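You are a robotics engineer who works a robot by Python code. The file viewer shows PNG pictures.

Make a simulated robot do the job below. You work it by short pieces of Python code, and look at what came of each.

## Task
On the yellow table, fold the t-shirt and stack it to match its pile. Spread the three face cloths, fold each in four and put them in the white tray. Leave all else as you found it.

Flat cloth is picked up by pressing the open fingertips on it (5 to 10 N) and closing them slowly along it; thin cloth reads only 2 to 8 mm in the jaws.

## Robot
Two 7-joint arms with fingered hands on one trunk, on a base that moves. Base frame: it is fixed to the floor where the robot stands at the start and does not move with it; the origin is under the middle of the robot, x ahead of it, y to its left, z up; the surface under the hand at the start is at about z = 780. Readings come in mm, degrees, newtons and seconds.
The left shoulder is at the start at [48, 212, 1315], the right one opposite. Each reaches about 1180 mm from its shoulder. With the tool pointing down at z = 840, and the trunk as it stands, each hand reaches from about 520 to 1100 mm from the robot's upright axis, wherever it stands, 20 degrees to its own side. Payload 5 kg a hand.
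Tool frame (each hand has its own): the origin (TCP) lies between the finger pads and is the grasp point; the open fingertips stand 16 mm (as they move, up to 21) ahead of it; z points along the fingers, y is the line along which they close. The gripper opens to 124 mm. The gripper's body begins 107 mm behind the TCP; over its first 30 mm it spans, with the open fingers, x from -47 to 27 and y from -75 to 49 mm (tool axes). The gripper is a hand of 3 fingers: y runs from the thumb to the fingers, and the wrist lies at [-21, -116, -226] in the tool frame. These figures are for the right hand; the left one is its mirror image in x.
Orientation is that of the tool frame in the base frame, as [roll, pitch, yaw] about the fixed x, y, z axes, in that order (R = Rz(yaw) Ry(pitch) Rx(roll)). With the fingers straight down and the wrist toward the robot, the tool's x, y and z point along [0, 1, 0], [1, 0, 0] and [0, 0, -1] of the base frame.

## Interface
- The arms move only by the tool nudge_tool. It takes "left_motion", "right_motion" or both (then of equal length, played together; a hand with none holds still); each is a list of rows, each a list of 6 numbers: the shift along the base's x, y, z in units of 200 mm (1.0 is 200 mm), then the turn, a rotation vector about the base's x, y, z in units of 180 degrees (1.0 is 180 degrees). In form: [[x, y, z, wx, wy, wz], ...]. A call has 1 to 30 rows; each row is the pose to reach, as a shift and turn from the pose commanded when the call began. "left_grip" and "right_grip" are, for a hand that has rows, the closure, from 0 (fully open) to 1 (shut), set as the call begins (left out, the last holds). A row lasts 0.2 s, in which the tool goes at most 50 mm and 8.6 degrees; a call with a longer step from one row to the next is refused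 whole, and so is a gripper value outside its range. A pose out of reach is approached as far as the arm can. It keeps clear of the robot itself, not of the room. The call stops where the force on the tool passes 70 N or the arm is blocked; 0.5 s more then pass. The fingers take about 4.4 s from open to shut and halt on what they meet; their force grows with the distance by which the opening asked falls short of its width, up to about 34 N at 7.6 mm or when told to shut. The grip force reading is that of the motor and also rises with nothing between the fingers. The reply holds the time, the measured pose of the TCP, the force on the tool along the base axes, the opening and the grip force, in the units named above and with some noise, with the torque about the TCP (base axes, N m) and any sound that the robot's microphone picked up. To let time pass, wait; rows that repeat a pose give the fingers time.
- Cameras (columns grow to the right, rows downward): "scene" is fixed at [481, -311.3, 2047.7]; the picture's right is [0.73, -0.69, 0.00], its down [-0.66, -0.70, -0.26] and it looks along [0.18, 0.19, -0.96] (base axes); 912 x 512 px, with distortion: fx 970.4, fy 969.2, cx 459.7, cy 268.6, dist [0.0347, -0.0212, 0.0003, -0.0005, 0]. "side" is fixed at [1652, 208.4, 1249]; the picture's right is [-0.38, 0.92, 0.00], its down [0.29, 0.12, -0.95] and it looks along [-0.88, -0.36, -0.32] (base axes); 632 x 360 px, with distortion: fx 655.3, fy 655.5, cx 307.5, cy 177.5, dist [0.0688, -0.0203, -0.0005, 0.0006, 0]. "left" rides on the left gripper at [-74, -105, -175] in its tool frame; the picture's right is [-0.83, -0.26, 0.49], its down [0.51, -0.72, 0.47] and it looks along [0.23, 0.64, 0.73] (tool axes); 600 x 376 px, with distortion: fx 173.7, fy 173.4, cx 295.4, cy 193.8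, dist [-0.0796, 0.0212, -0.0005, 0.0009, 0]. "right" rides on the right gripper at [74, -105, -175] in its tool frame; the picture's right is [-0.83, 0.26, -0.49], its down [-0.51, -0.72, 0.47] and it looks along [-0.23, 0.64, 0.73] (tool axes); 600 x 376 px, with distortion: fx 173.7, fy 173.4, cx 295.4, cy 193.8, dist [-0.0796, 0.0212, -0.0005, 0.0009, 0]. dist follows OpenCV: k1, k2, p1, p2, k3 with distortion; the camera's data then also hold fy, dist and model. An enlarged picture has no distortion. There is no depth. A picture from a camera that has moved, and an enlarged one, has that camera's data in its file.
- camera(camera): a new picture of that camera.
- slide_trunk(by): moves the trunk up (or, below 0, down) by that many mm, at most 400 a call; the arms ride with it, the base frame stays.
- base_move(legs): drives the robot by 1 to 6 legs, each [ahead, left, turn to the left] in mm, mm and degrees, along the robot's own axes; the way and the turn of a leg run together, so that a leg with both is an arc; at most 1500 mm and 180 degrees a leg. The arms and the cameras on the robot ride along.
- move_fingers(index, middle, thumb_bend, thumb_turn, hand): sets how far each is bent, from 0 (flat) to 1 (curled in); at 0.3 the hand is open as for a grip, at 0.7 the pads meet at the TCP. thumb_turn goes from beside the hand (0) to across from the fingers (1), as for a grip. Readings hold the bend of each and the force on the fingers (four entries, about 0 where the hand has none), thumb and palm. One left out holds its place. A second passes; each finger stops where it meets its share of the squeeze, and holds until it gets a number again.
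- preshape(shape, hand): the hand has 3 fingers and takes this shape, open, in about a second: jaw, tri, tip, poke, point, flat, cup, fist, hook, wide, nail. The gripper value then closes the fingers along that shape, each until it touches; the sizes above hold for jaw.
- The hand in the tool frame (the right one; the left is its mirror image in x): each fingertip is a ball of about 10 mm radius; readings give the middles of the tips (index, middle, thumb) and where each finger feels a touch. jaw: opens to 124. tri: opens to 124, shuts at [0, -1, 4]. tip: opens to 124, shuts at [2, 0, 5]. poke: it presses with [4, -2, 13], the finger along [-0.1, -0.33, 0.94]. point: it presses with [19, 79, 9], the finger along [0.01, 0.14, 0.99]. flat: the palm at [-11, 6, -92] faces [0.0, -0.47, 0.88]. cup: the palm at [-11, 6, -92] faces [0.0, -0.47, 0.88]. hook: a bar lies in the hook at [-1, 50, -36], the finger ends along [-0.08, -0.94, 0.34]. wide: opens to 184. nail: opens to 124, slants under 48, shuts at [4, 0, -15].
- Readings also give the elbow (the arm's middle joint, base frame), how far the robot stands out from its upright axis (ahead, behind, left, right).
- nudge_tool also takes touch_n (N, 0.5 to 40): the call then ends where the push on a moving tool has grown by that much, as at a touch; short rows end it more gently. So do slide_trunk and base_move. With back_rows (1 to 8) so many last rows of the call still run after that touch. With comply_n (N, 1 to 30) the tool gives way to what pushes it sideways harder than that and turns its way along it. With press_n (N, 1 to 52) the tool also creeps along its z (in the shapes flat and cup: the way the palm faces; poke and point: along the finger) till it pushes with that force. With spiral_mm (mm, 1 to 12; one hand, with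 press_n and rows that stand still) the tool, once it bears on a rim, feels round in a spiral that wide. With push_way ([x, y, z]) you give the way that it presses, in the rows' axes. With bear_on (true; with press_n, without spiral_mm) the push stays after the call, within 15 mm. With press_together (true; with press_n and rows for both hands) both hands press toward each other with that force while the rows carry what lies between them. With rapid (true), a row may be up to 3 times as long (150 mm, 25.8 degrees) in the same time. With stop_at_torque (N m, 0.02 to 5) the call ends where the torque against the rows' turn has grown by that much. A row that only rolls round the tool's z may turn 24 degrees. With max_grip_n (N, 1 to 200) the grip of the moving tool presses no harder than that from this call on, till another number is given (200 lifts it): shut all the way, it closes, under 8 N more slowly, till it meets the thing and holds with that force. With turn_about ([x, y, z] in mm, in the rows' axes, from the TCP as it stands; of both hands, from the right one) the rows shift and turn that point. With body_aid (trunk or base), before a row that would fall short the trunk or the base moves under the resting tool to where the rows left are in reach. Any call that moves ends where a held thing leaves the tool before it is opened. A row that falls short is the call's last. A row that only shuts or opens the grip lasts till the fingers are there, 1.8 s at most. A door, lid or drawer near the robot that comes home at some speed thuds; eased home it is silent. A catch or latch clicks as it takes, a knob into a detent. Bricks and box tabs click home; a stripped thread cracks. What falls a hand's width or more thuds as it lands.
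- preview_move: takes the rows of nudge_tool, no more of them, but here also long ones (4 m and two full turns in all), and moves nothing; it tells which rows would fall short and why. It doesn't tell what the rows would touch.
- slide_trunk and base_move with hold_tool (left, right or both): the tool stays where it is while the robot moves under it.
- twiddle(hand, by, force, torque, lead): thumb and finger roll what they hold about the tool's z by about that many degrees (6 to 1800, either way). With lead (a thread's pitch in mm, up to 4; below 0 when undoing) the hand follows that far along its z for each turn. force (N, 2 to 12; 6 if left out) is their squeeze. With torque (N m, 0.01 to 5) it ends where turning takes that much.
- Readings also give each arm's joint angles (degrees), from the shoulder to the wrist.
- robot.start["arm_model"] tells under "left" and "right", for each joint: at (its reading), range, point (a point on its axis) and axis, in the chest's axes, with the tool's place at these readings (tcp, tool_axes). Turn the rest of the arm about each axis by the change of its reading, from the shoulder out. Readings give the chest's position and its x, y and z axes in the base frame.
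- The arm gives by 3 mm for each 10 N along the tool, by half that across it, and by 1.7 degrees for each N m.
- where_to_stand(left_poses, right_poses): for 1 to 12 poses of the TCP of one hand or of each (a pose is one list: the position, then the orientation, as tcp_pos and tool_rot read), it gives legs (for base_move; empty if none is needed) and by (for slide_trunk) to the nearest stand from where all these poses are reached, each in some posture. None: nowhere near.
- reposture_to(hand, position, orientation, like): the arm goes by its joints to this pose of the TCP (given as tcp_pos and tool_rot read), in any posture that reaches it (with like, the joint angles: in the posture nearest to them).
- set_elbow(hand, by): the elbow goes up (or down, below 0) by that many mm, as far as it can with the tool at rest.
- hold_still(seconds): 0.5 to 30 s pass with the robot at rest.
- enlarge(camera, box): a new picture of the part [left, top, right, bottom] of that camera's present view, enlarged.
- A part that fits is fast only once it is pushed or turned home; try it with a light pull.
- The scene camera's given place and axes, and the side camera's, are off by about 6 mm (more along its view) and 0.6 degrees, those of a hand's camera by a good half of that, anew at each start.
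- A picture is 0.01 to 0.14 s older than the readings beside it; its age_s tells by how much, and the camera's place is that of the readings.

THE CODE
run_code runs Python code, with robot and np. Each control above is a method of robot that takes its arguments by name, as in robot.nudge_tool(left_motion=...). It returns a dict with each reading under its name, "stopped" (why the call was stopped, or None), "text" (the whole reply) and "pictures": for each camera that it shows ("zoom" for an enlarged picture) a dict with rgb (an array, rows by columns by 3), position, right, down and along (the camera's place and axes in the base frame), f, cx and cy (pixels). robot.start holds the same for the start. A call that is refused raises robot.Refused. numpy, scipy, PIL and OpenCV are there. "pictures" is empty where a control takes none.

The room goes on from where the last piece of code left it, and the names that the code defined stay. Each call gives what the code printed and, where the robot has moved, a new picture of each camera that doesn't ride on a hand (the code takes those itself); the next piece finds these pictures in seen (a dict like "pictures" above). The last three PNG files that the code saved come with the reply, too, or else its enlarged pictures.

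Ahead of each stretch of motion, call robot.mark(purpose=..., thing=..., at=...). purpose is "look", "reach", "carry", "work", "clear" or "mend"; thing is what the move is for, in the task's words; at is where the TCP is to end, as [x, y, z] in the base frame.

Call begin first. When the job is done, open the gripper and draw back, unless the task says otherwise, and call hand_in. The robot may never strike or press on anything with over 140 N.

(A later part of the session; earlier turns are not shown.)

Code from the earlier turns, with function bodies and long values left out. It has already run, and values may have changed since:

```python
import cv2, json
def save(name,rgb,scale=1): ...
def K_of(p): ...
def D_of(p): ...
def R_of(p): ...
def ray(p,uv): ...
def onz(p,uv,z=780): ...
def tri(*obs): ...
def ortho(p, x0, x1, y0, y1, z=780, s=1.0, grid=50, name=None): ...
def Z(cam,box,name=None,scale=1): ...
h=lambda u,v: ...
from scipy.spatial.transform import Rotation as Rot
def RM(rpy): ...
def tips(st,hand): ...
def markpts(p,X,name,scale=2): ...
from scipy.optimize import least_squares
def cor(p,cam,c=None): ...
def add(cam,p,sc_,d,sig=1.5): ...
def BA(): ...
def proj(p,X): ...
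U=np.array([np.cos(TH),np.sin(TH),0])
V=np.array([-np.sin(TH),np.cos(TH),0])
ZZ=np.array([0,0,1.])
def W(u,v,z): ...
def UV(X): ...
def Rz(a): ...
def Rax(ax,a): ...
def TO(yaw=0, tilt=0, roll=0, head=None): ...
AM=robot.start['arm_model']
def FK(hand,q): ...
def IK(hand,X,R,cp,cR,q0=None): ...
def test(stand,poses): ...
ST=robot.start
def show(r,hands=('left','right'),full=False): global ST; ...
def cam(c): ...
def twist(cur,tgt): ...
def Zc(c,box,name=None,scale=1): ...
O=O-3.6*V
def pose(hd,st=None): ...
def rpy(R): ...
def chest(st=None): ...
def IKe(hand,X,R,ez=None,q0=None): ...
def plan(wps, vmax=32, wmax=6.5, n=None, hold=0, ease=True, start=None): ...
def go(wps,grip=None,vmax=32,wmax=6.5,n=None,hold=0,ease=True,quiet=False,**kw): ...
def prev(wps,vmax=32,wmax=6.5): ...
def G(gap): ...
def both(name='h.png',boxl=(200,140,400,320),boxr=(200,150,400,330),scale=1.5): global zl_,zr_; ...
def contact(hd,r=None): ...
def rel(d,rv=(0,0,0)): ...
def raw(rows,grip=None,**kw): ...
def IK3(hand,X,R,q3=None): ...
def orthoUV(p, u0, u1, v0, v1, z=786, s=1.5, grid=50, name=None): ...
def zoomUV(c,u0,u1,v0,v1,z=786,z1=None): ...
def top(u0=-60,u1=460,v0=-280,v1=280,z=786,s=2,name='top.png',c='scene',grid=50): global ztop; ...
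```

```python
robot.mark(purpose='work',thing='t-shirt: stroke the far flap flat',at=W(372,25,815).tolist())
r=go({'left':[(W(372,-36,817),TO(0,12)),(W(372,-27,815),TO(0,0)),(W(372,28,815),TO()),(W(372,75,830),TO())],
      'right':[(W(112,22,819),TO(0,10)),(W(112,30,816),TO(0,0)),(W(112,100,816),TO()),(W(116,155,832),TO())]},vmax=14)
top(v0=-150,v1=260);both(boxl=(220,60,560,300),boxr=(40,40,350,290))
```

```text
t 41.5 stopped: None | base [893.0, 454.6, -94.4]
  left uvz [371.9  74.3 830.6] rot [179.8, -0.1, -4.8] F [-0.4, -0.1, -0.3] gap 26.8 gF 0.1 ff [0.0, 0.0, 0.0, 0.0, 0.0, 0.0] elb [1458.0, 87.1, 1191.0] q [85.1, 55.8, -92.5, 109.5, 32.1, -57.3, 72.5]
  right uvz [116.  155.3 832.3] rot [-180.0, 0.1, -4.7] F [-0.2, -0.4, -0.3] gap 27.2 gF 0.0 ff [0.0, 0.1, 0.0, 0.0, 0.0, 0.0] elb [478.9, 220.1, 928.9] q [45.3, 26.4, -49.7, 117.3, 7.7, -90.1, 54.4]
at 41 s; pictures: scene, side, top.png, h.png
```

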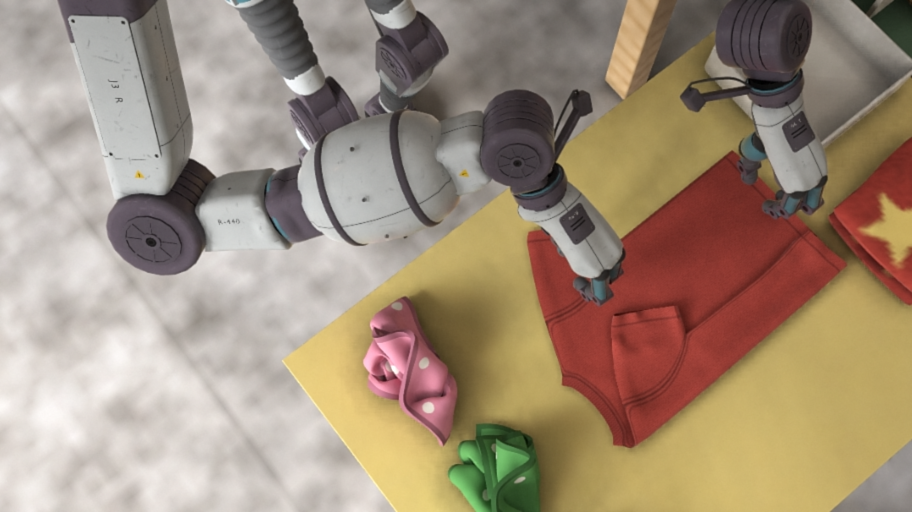

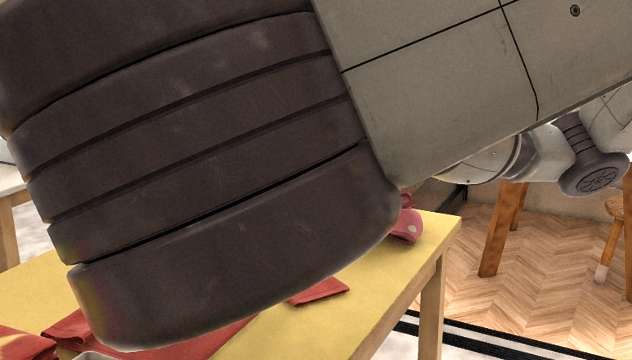

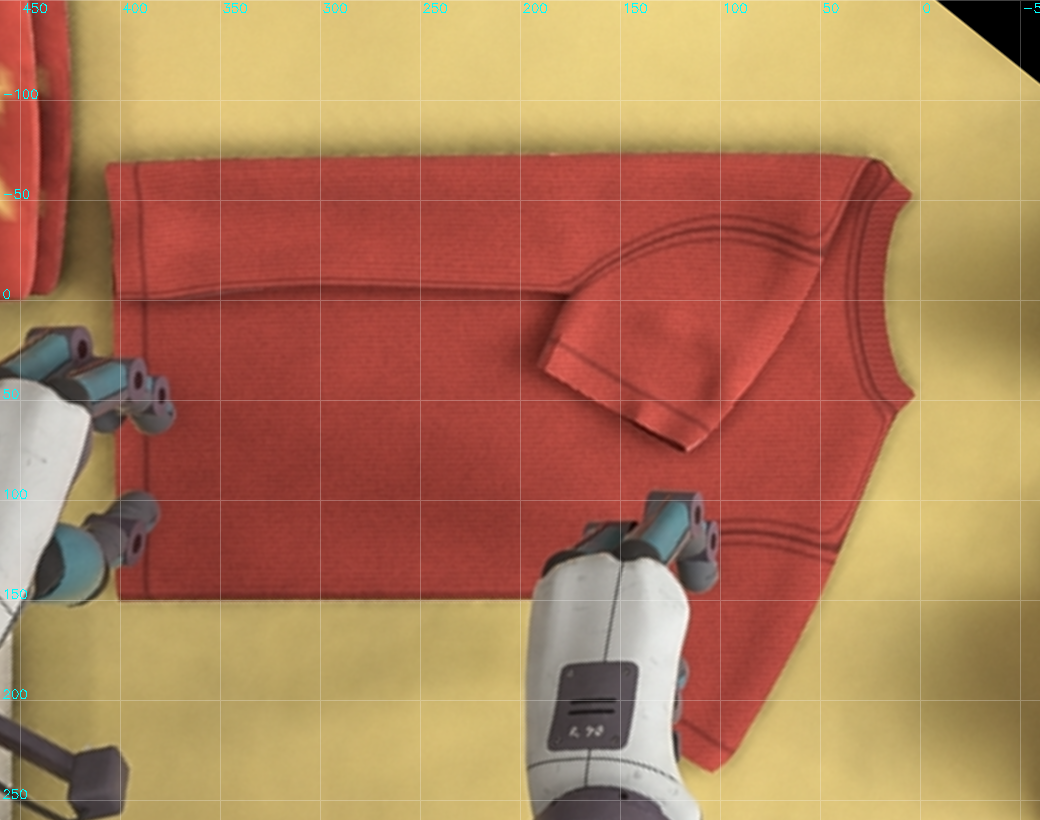

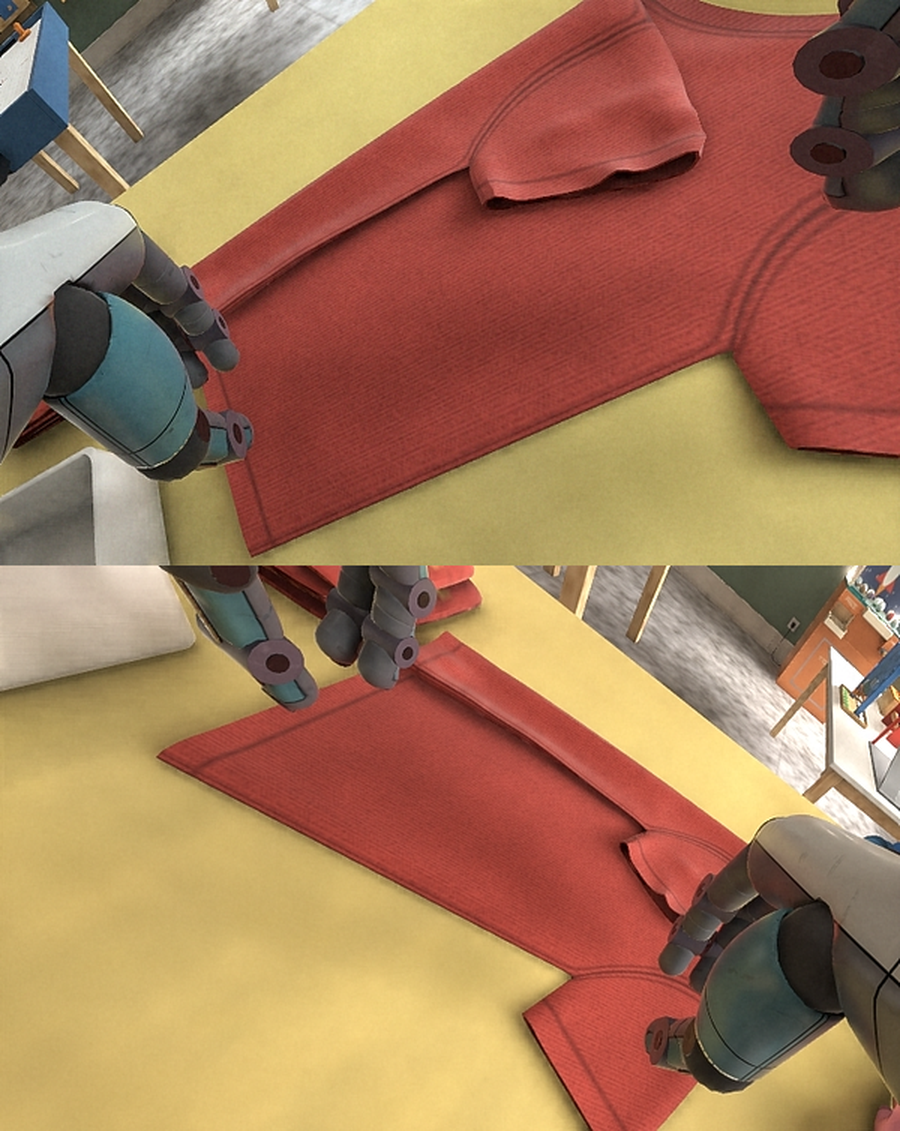

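```python
IK3('right',W(118,-20,822),TO(0,-30));IK3('left',W(372,50,820),TO(0,-30));
robot.mark(purpose='reach',thing='t-shirt, near hem corner and sleeve',at=W(372,133,800).tolist())
r=go({'left':[(W(372,125,822),TO(0,3)),(W(372,133,806),TO(0,3.3))],'right':[(W(118,203,822),TO(0,3)),(W(118,213,805),TO(0,3.3))]},grip={'left':G(35),'right':G(35)},vmax=20)
r=raw({'left':[rel(-ZZ*2)]*5,'right':[rel(-ZZ*2)]*5},press_n=7)
print(contact('left'),contact('right'),UV(tips(ST,'left')),UV(tips(ST,'right')))
both(boxl=(240,180,360,290),boxr=(230,190,350,300))
```

```text
right err 0.0 q [ 71.  13. -50.  68.  40. -92.  38.] elbow [-155.  330. 1039.] bulge [  -9.  120. 1060.] wrist [  97.  -32. 1075.]
left  err 0.0 q [ 91.  44. -92.  86.  73. -69.  45.] elbow [ 656.  371. 1200.] bulge [ 504.  178. 1127.] wrist [ 393.   38. 1073.]
t 43.1 stopped: None | base [893.0, 454.6, -94.4]
  left uvz [372.2 132.8 806.2] rot [177.0, 0.0, -5.1] F [0.0, 0.0, -0.1] gap 33.6 gF 0.0 ff [0.0, 0.0, 0.0, 0.0, 0.1, 0.2] elb [1480.1, 121.1, 1179.0] q [79.7, 59.5, -93.3, 116.7, 20.8, -57.8, 80.0]
  right uvz [118.  213.7 805. ] rot [177.0, 0.0, -5.2] F [-0.1, -0.1, -0.2] gap 34.8 gF 0.0 ff [0.1, 0.1, 0.0, 0.0, 0.0, 0.1] elb [466.0, 268.8, 915.0] q [39.0, 28.7, -53.3, 122.7, -0.8, -88.5, 59.1]
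t 44.4 stopped: None | base [893.0, 454.6, -94.4]
  left uvz [371.7 133.5 798.8] rot [177.3, 0.1, -5.1] F [0.7, -0.1, 8.9] gap 35.6 gF 0.1 ff [0.1, 0.0, 0.0, 0.0, 8.7, 0.0] elb [1477.9, 120.1, 1175.0] q [79.1, 59.1, -93.3, 115.9, 20.8, -57.4, 79.8]
  right uvz [118.1 213.1 800. ] rot [177.2, -0.2, -5.1] F [-0.4, -0.3, 7.3] gap 34.8 gF 0.0 ff [0.1, 0.0, 0.1, 0.0, 7.2, 0.0] elb [466.0, 270.9, 914.0] q [38.7, 28.6, -53.2, 122.0, -0.6, -87.7, 59.0]
[ 0. 34.] [ 3. 32.] [[363.6 106.3 794.5]
 [387.3 106.2 795.5]
 [371.6 161.  794.7]] [[125.8 186.  795.9]
 [102.1 185.5 795.2]
 [118.5 241.2 794.5]]
at 44 s; pictures: scene, side, h.png
```

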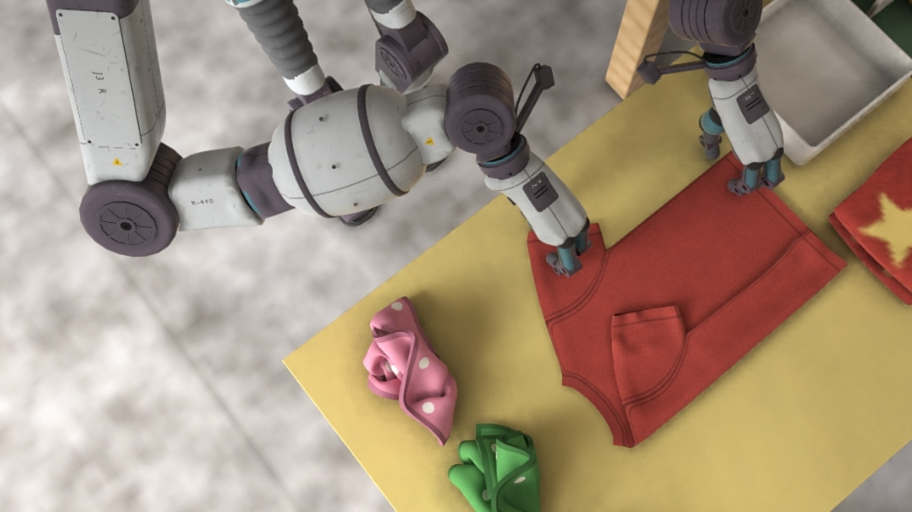

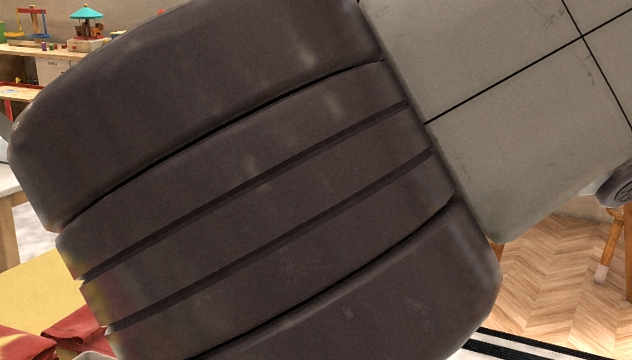

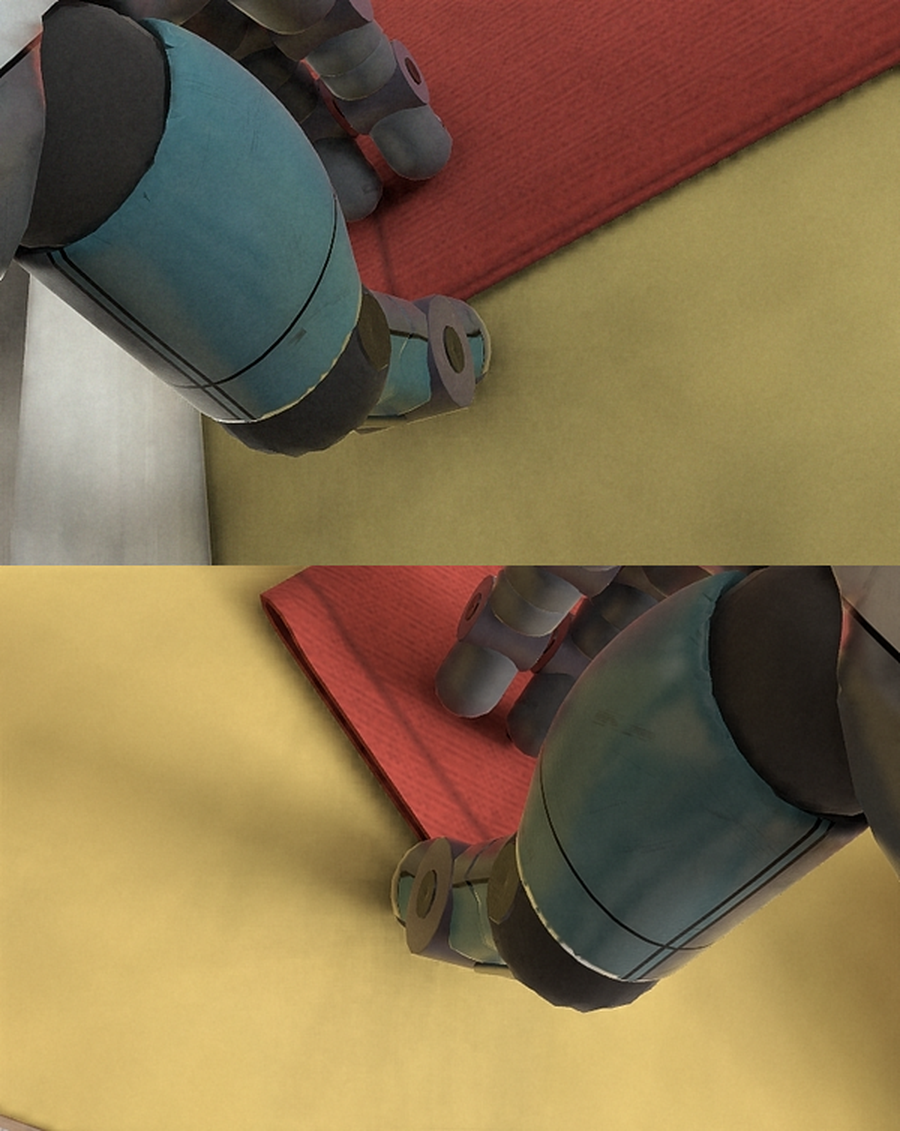

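```python
robot.mark(purpose='work',thing='t-shirt: pinch the near edge and fold it in',at=W(372,50,820).tolist())
rows=[rel(-V*16*min(1,(i+1)/6)-ZZ*0.5,1.5*U) for i in range(10)]
r=raw({'left':rows,'right':rows},grip={'left':1,'right':1},press_n=7)
print(contact('left'),contact('right'),UV(tips(ST,'left')),UV(tips(ST,'right')))
both(boxl=(240,180,360,290),boxr=(230,190,350,300))
```

```text
t 46.9 stopped: None | base [893.0, 454.6, -94.4]
  left uvz [371.2 117.8 799.2] rot [178.5, 0.0, -5.2] F [-1.4, 1.0, 5.0] gap 0.0 gF 34.3 ff [0.0, 0.1, 0.0, 0.1, 3.3, 0.1] elb [1471.1, 111.0, 1175.1] q [80.1, 57.9, -92.8, 113.5, 24.1, -56.9, 77.5]
  right uvz [118.7 197.3 799.6] rot [178.2, -0.3, -5.1] F [1.2, 0.9, 5.0] gap 0.0 gF 34.3 ff [0.0, 0.0, 0.0, 0.0, 3.3, 0.1] elb [470.7, 259.9, 914.8] q [40.0, 27.8, -52.2, 120.0, 1.5, -87.5, 57.8]
[-3. 12.] [ 4. 22.] [[363.8 113.8 794.4]
 [388.7 118.4 796.3]
 [371.7 127.9 794.3]] [[128.3 192.3 793.5]
 [102.  196.6 795.6]
 [118.2 206.  795.2]]
at 47 s; pictures: scene, side, h.png
```

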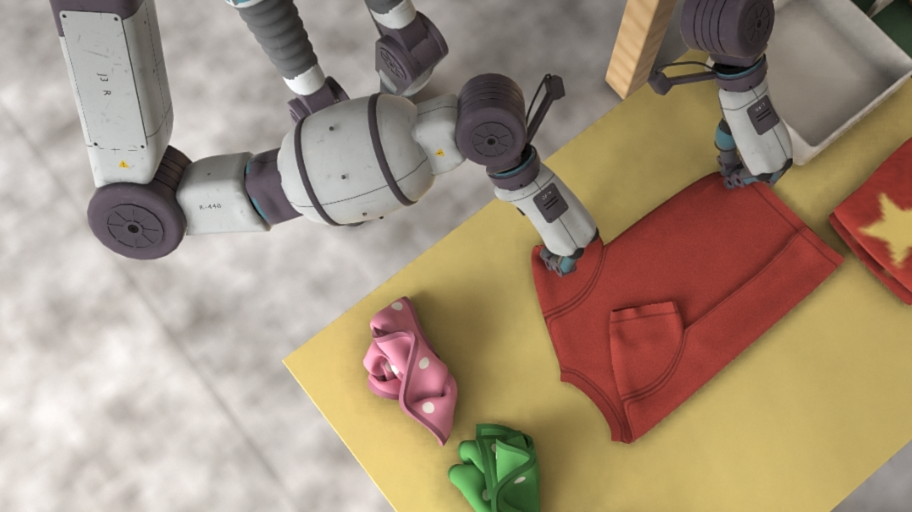

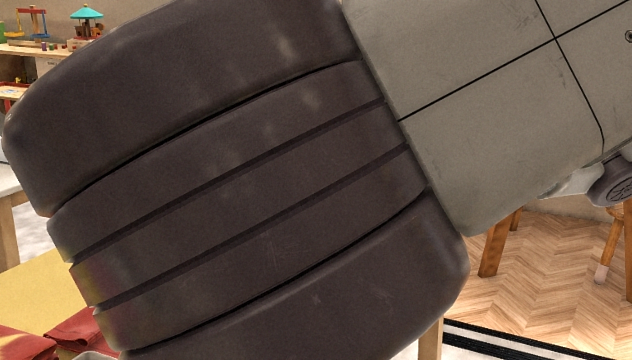

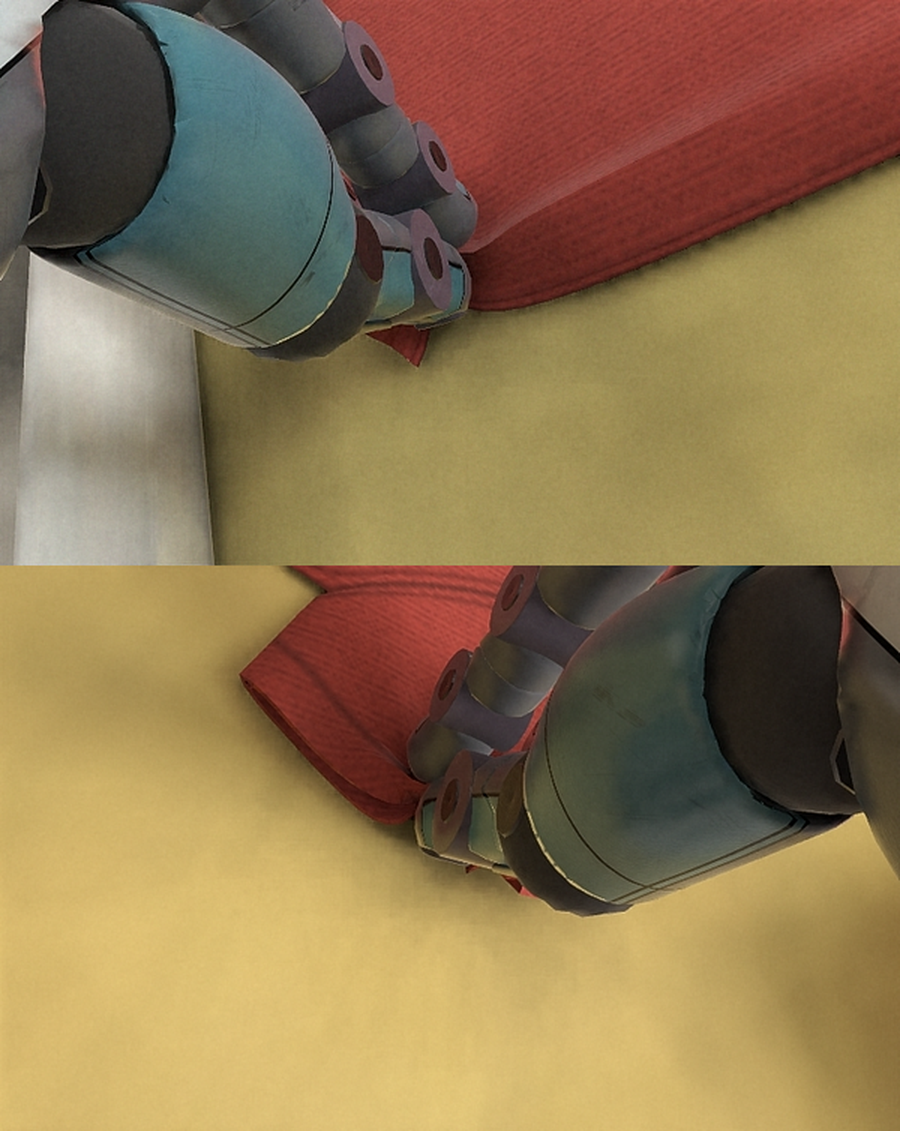

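```python
r=go({'left':[(W(372,114,818),TO(0,0)),(W(372,93,834),TO(0,-11)),(W(372,74,831),TO(0,-22)),(W(372,62,820),TO(0,-32))],
      'right':[(W(118,174,850),TO(0,0)),(W(118,93,892),TO(0,-11)),(W(118,22,870),TO(0,-21)),(W(118,-14,826),TO(0,-28))]},vmax=18)
top(v0=-150,v1=200);both(boxl=(220,60,560,330),boxr=(40,40,350,330))
```

```text
t 51.6 stopped: None | base [893.0, 454.6, -94.4]
  left uvz [371.6  61.1 818.2] rot [-148.3, -0.1, -4.9] F [-0.5, -0.3, 0.1] gap 0.0 gF 33.6 ff [0.0, 0.0, 0.0, 0.0, 0.0, 0.0] elb [1385.0, 17.1, 1195.1] q [90.2, 44.2, -91.3, 86.0, 73.2, -70.8, 44.3]
  right uvz [117.1 -14.7 823.1] rot [-151.9, 0.4, -4.8] F [0.2, 0.1, 0.2] gap 0.0 gF 34.1 ff [0.0, 0.0, 0.0, 0.1, 0.1, 0.0] elb [590.0, 61.0, 1011.1] q [66.0, 10.7, -41.8, 70.9, 31.1, -95.2, 34.4]
at 52 s; pictures: scene, side, top.png, h.png
```

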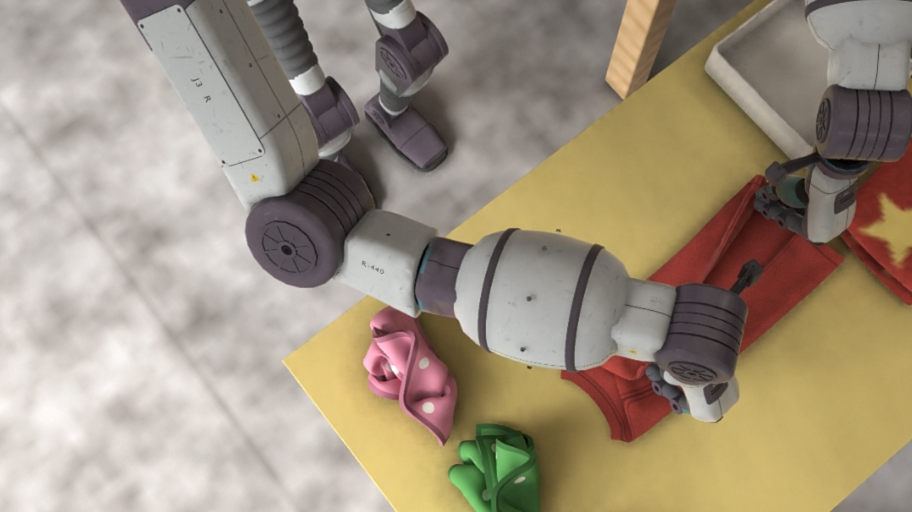

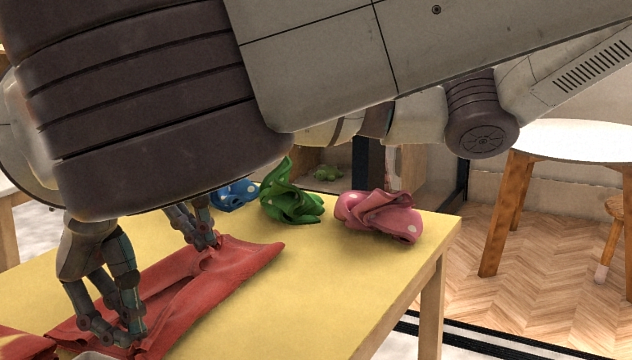

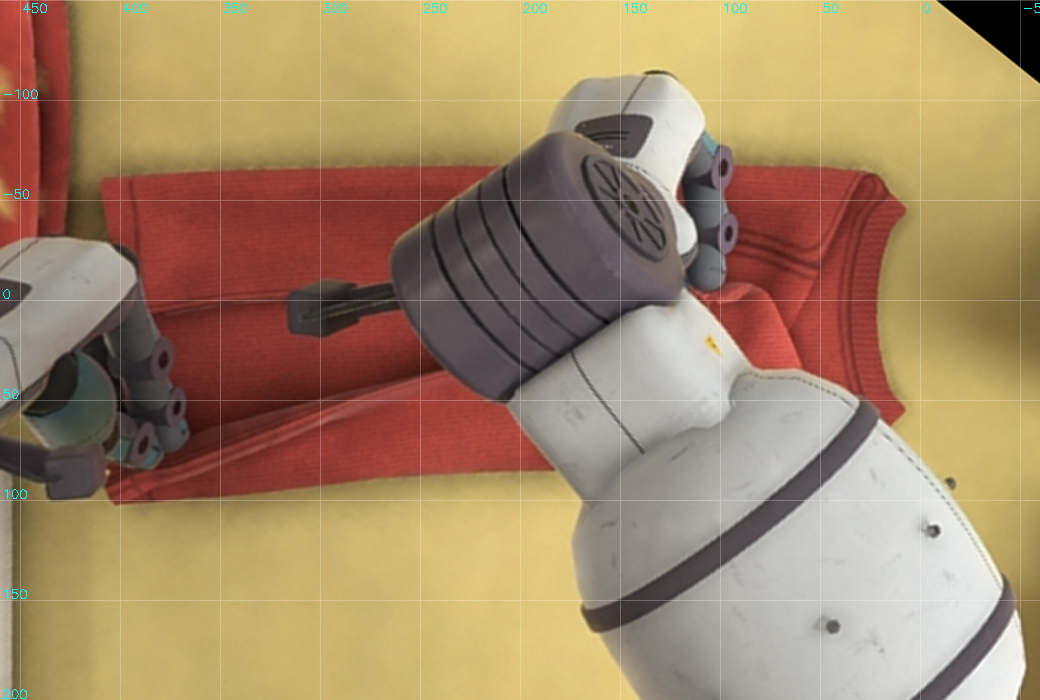

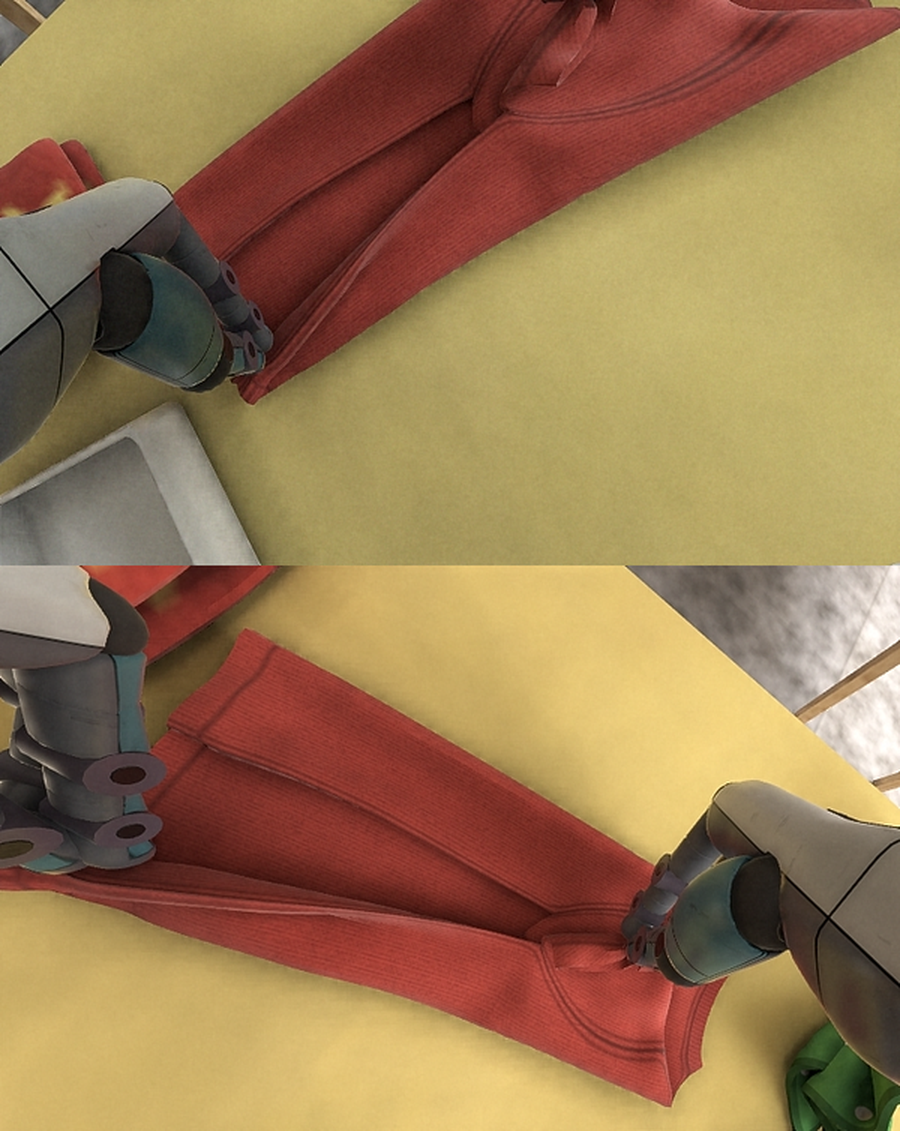

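```python
r=go({'left':[(W(371,49,818),TO(0,-36))]},n=3)
robot.mark(purpose='clear',thing='t-shirt, near flap',at=W(372,58,817).tolist())
r=go({'left':[(W(372,50,821),TO(0,-25)),(W(372,55,819),TO(0,-8))],'right':[(W(117,-14,827),TO(0,-20)),(W(117,-8,825),TO(0,-6))]},grip={'left':G(48),'right':G(44)},n=8)
top(v0=-150,v1=200);both(boxl=(220,60,560,330),boxr=(40,40,350,330))
```

```text
t 52.9 stopped: None | base [893.0, 454.6, -94.4]
  left uvz [372.   49.3 817. ] rot [-143.8, 0.2, -4.8] F [-0.4, -0.3, -0.3] gap 0.0 gF 33.8 ff [0.1, 0.0, 0.0, 0.1, 0.1, 0.0] elb [1362.8, 1.9, 1194.0] q [90.9, 41.0, -91.7, 79.4, 78.2, -73.5, 39.9]
t 55.0 stopped: None | base [893.0, 454.6, -94.4]
  left uvz [371.3  54.3 819.8] rot [-172.1, -0.4, -5.0] F [-0.2, -0.2, 0.1] gap 45.6 gF 0.1 ff [0.0, 0.0, 0.1, 0.0, 0.0, 0.0] elb [1435.1, 60.9, 1192.9] q [87.4, 51.9, -92.5, 101.8, 45.1, -58.2, 63.4]
  right uvz [116.3  -8.2 825.2] rot [-174.0, -0.3, -4.8] F [-0.2, -0.2, 0.2] gap 45.6 gF 0.0 ff [0.1, 0.0, 0.1, 0.0, 0.1, 0.1] elb [537.9, 121.2, 968.0] q [57.7, 17.7, -44.9, 89.9, 17.9, -83.1, 43.1]
at 55 s; pictures: scene, side, top.png, h.png
```

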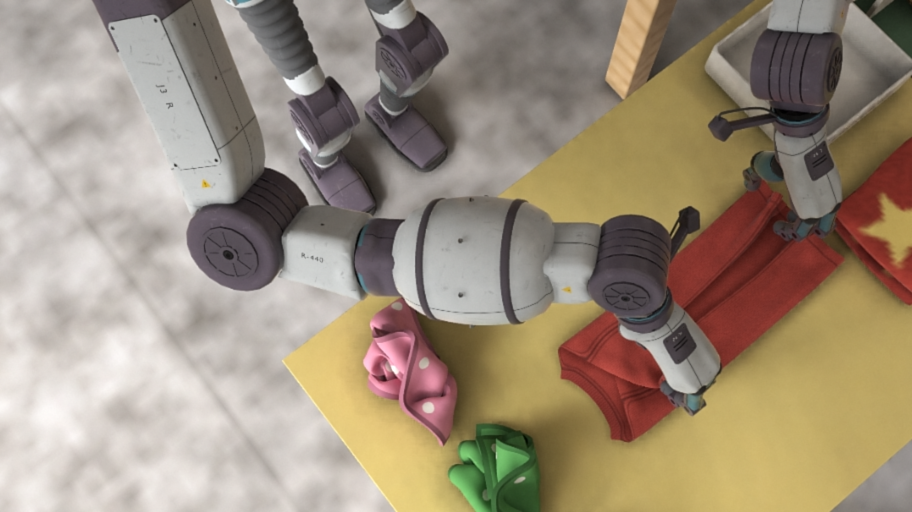

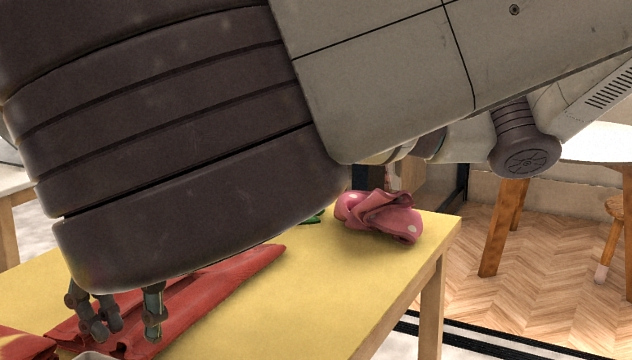

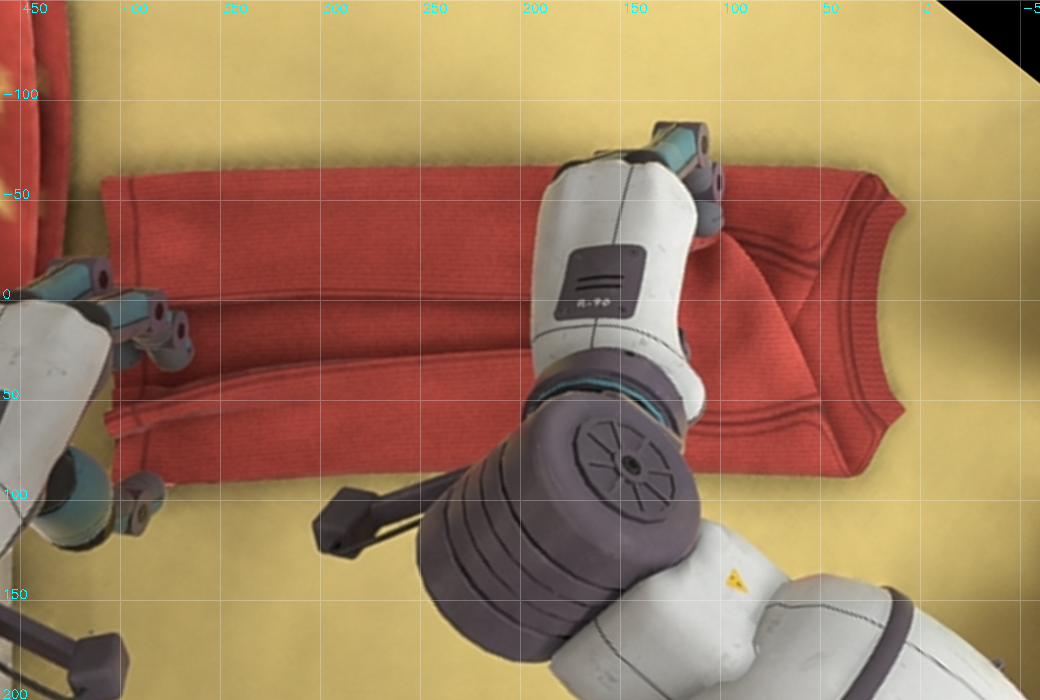

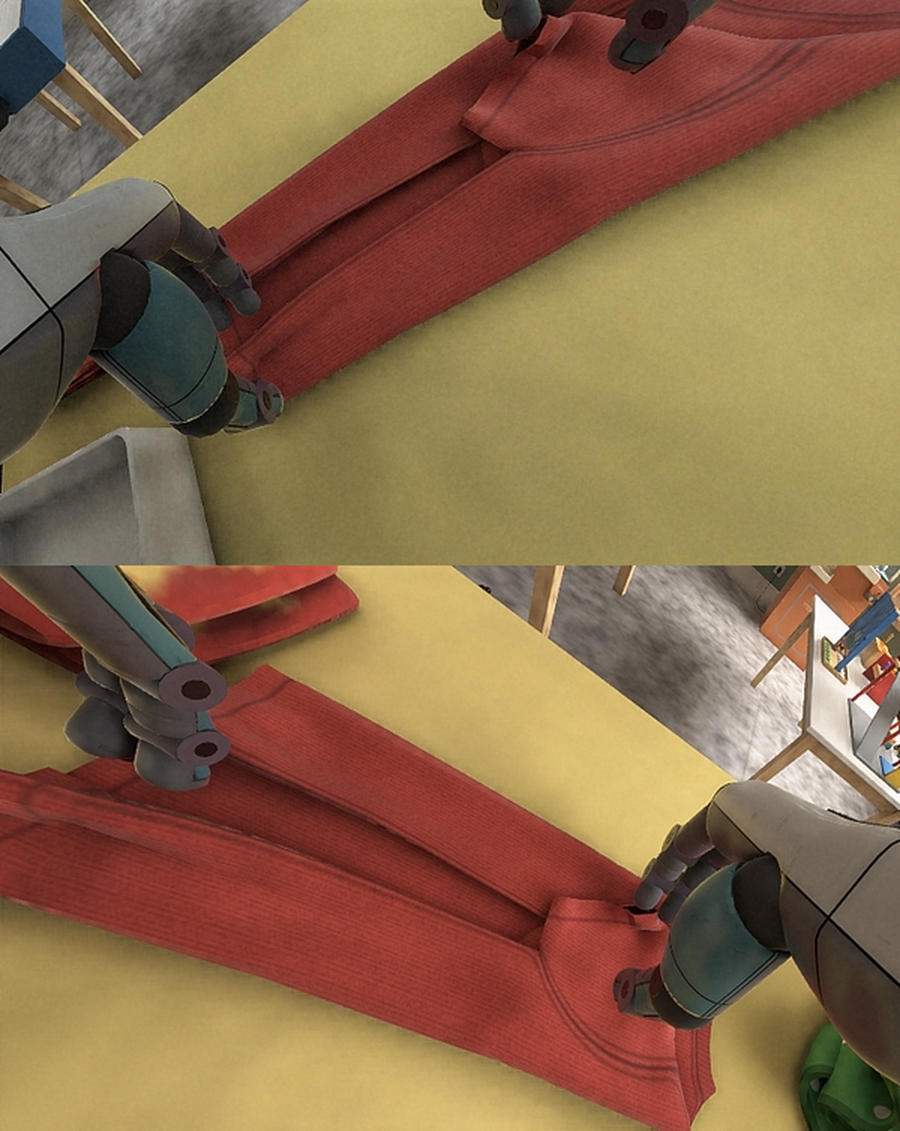

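```python
robot.mark(purpose='work',thing='t-shirt: stroke the near flap flat',at=W(380,-18,816).tolist())
r=go({'left':[(W(376,48,817),TO(0,6)),(W(380,20,816),TO(0,8)),(W(380,-20,817),TO(0,8)),(W(372,-38,850),TO(-6,4))],
      'right':[(W(116,-16,824),TO(0,6)),(W(116,-50,823),TO(0,8)),(W(116,-92,823),TO(0,8)),(W(108,-104,858),TO(6,4))]},vmax=13)
top(v0=-150,v1=200);both(boxl=(220,60,560,376),boxr=(0,40,350,376))
```

```text
t 58.1 stopped: None | base [893.0, 454.6, -94.4]
  left uvz [372.2 -37.6 848.6] rot [176.1, 0.1, -10.8] F [-0.3, 0.1, -0.3] gap 45.6 gF 0.1 ff [0.0, 0.0, 0.0, 0.0, 0.0, 0.0] elb [1419.8, 42.9, 1201.0] q [89.9, 49.4, -93.2, 94.3, 39.3, -46.2, 60.1]
  right uvz [ 109.3 -103.6  857.2] rot [176.1, 0.0, 0.7] F [0.2, 0.2, -0.3] gap 45.6 gF 0.1 ff [0.0, 0.1, 0.0, 0.1, 0.0, 0.0] elb [540.0, 87.1, 1000.0] q [63.5, 17.1, -45.3, 80.9, 17.9, -69.5, 36.5]
at 58 s; pictures: scene, side, top.png, h.png
```

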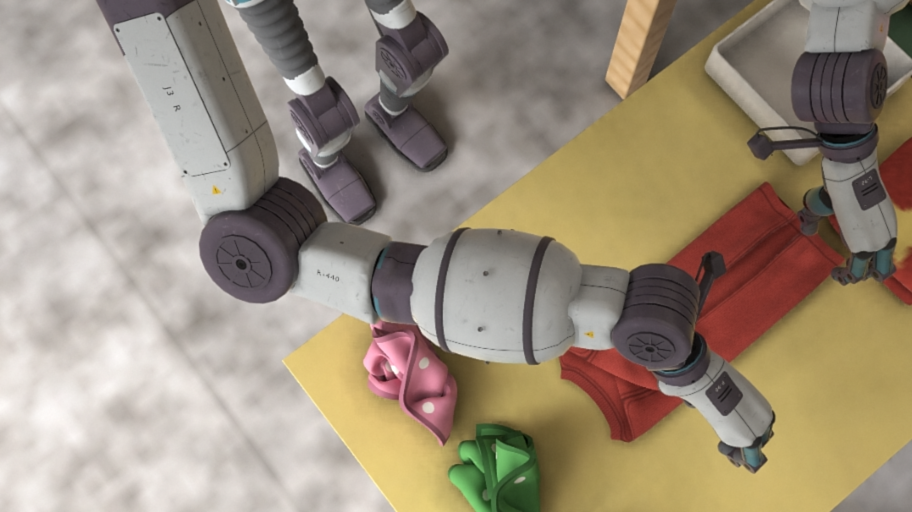

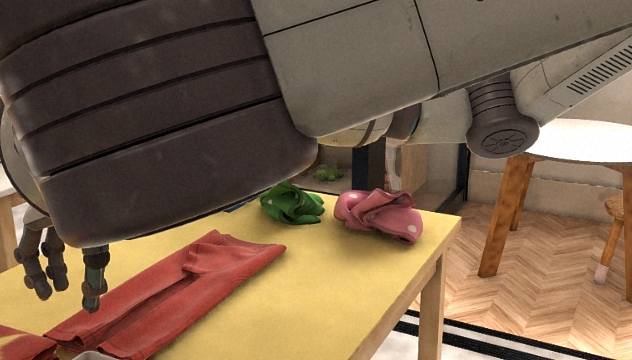

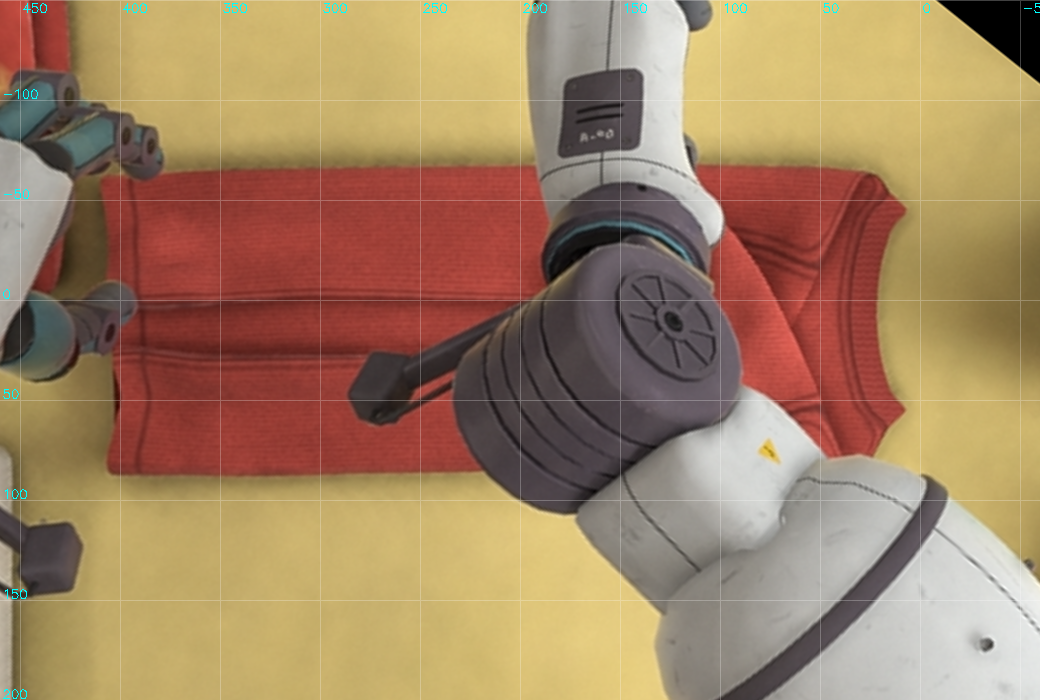

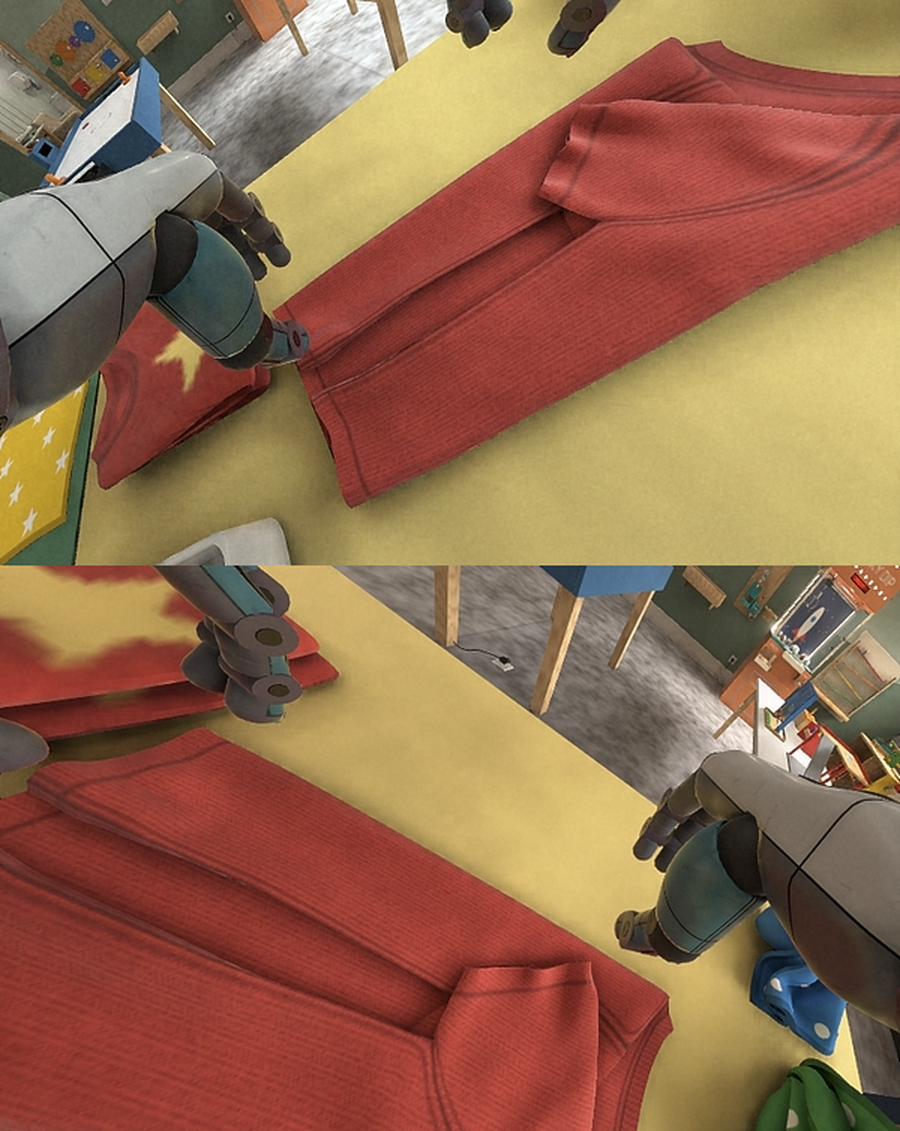

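```python
wp={'right':[(W(65,30,875),TO(52,4)),(W(38,66,850),TO(88,4)),(W(38,66,822),TO(90,4))],
    'left':[(W(270,-48,880),TO(-42,2)),(W(110,-46,865),TO(-82,0)),(W(32,-42,822),TO(-90,-1))]}
prev(wp)
for u,z,t in ((36,800,0),(-10,830,0),(160,900,15),(340,825,30)):
    IK3('right',W(u,66,z),TO(90,-t));IK3('left',W(u,-42,z),TO(-90,t))
```

```text
19 rows: every row is in reach
left fingertips at the last pose, as now bent (base frame): [[694.0, -332.0, 817.0], [691.0, -357.0, 817.0], [761.0, -347.0, 819.0]]
right fingertips at the last pose, as now bent (base frame): [[774.0, -232.0, 820.0], [772.0, -255.0, 820.0], [708.0, -234.0, 817.0]]
right err 0.0 q [ 59.  32. -45.  84.  79. -75. -59.] elbow [-305.  426. 1007.] bulge [-174.  205. 1018.] wrist [ -80.   45. 1025.]
left  err 0.0 q [ 90.  12. -93.  53. 113. -52. -64.] elbow [ 412.  270. 1158.] bulge [ 261.   77. 1081.] wrist [ 152.  -63. 1025.]
right err 0.0 q [ 60.  37. -45.  86.  84. -76. -60.] elbow [-341.  431. 1032.] bulge [-216.  207. 1045.] wrist [-126.   45. 1055.]
left  err 0.0 q [ 92.   8. -93.  52. 112. -52. -60.] elbow [ 383.  262. 1173.] bulge [ 222.   73. 1105.] wrist [ 106.  -63. 1055.]
right err 0.0 q [ 67.  16. -45.  87.  59. -94. -40.] elbow [-182.  354. 1017.] bulge [ -15.  175. 1093.] wrist [ 107.   45. 1148.]
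left  err 0.0 q [ 95.  29. -93.  65. 135. -53. -79.] elbow [ 554.  301. 1203.] bulge [ 424.   90. 1136.] wrist [ 330.  -63. 1088.]
right err 0.0 q [ 67. -11. -46.  61.  31. -97. -42.] elbow [  43.  357. 1020.] bulge [ 223.  176. 1053.] wrist [ 352.   45. 1078.]
left  err 0.0 q [ 86.  34. -93.  43. -19.  72.  70.] elbow [ 585.  337. 1149.] bulge [ 566.  105. 1041.] wrist [553. -63. 962.]
at 58 s; pictures: scene, side
```

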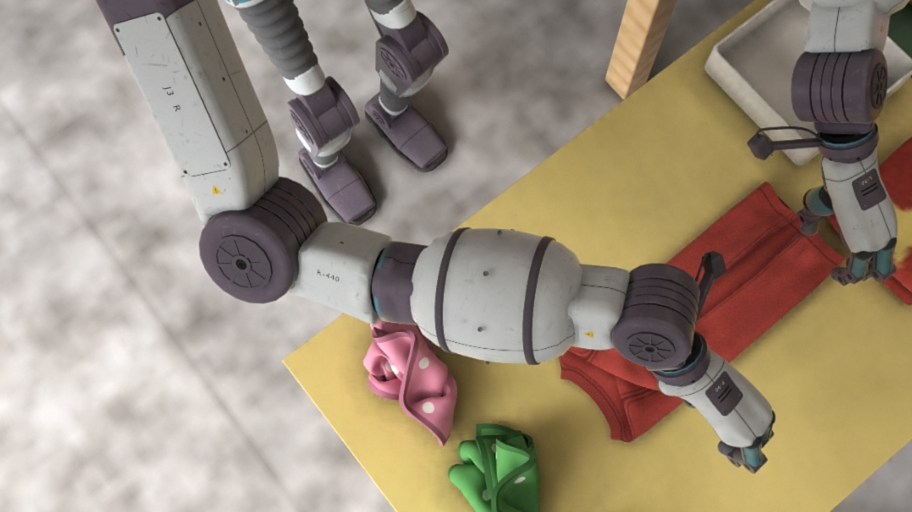

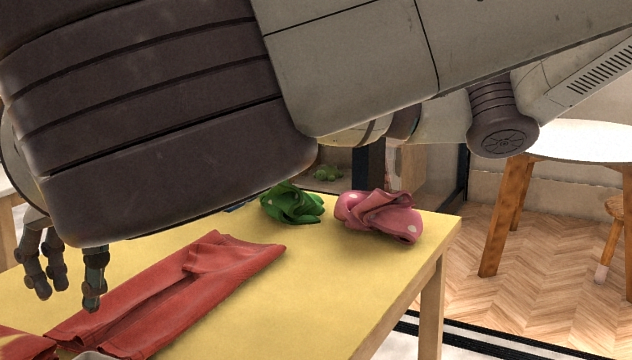

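```python
def prevlong(wps):
    rows={}
    for hd,w in wps.items():
        X0,R0_=pose(hd);rows[hd+'_motion']=[rel(x-X0,Rot.from_matrix(r@R0_.T).as_rotvec(degrees=True)) for x,r in w]
    print(robot.preview_move(**rows)['text'])
fold=[(36,800,0),(-8,818,0),(40,870,5),(160,900,15),(270,875,23),(335,828,28)]
prevlong({'right':wp['right']+[(W(u,66,z),TO(90,-t)) for u,z,t in fold],'left':wp['left']+[(W(u,-42,z),TO(-90+t/3,t)) for u,z,t in fold]})
robot.mark(purpose='reach',thing='t-shirt, shoulders',at=W(36,66,802).tolist())
r=go(wp,grip={'left':G(52),'right':G(50)})
both(boxl=(200,120,420,330),boxr=(180,120,400,330))
```

```text
every row is in reach
left fingertips at the last pose, as now bent (base frame): [[996.0, -364.0, 840.0], [997.0, -389.0, 840.0], [1057.0, -368.0, 809.0]]
right fingertips at the last pose, as now bent (base frame): [[1063.0, -257.0, 809.0], [1061.0, -280.0, 809.0], [1006.0, -260.0, 841.0]]
t 62.4 stopped: None | base [893.0, 454.6, -94.4]
  right uvz [ 37.5  65.9 822.7] rot [175.9, 0.3, 85.2] F [-0.3, -0.1, -0.1] gap 50.0 gF 0.0 ff [0.0, 0.0, 0.0, 0.0, 0.1, 0.0] elb [405.0, 147.8, 1035.1] q [62.1, 35.6, -50.3, 85.6, 87.3, -69.9, -59.5]
  left uvz [ 32.1 -41.9 823.3] rot [-179.1, 0.1, -95.1] F [-0.2, -0.2, 0.0] gap 50.0 gF 0.0 ff [0.1, 0.0, 0.0, 0.1, 0.0, 0.1] elb [1133.0, -67.0, 1163.0] q [90.4, 11.8, -89.9, 54.4, 108.8, -54.4, -60.3]
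at 62 s; pictures: scene, side, h.png
```

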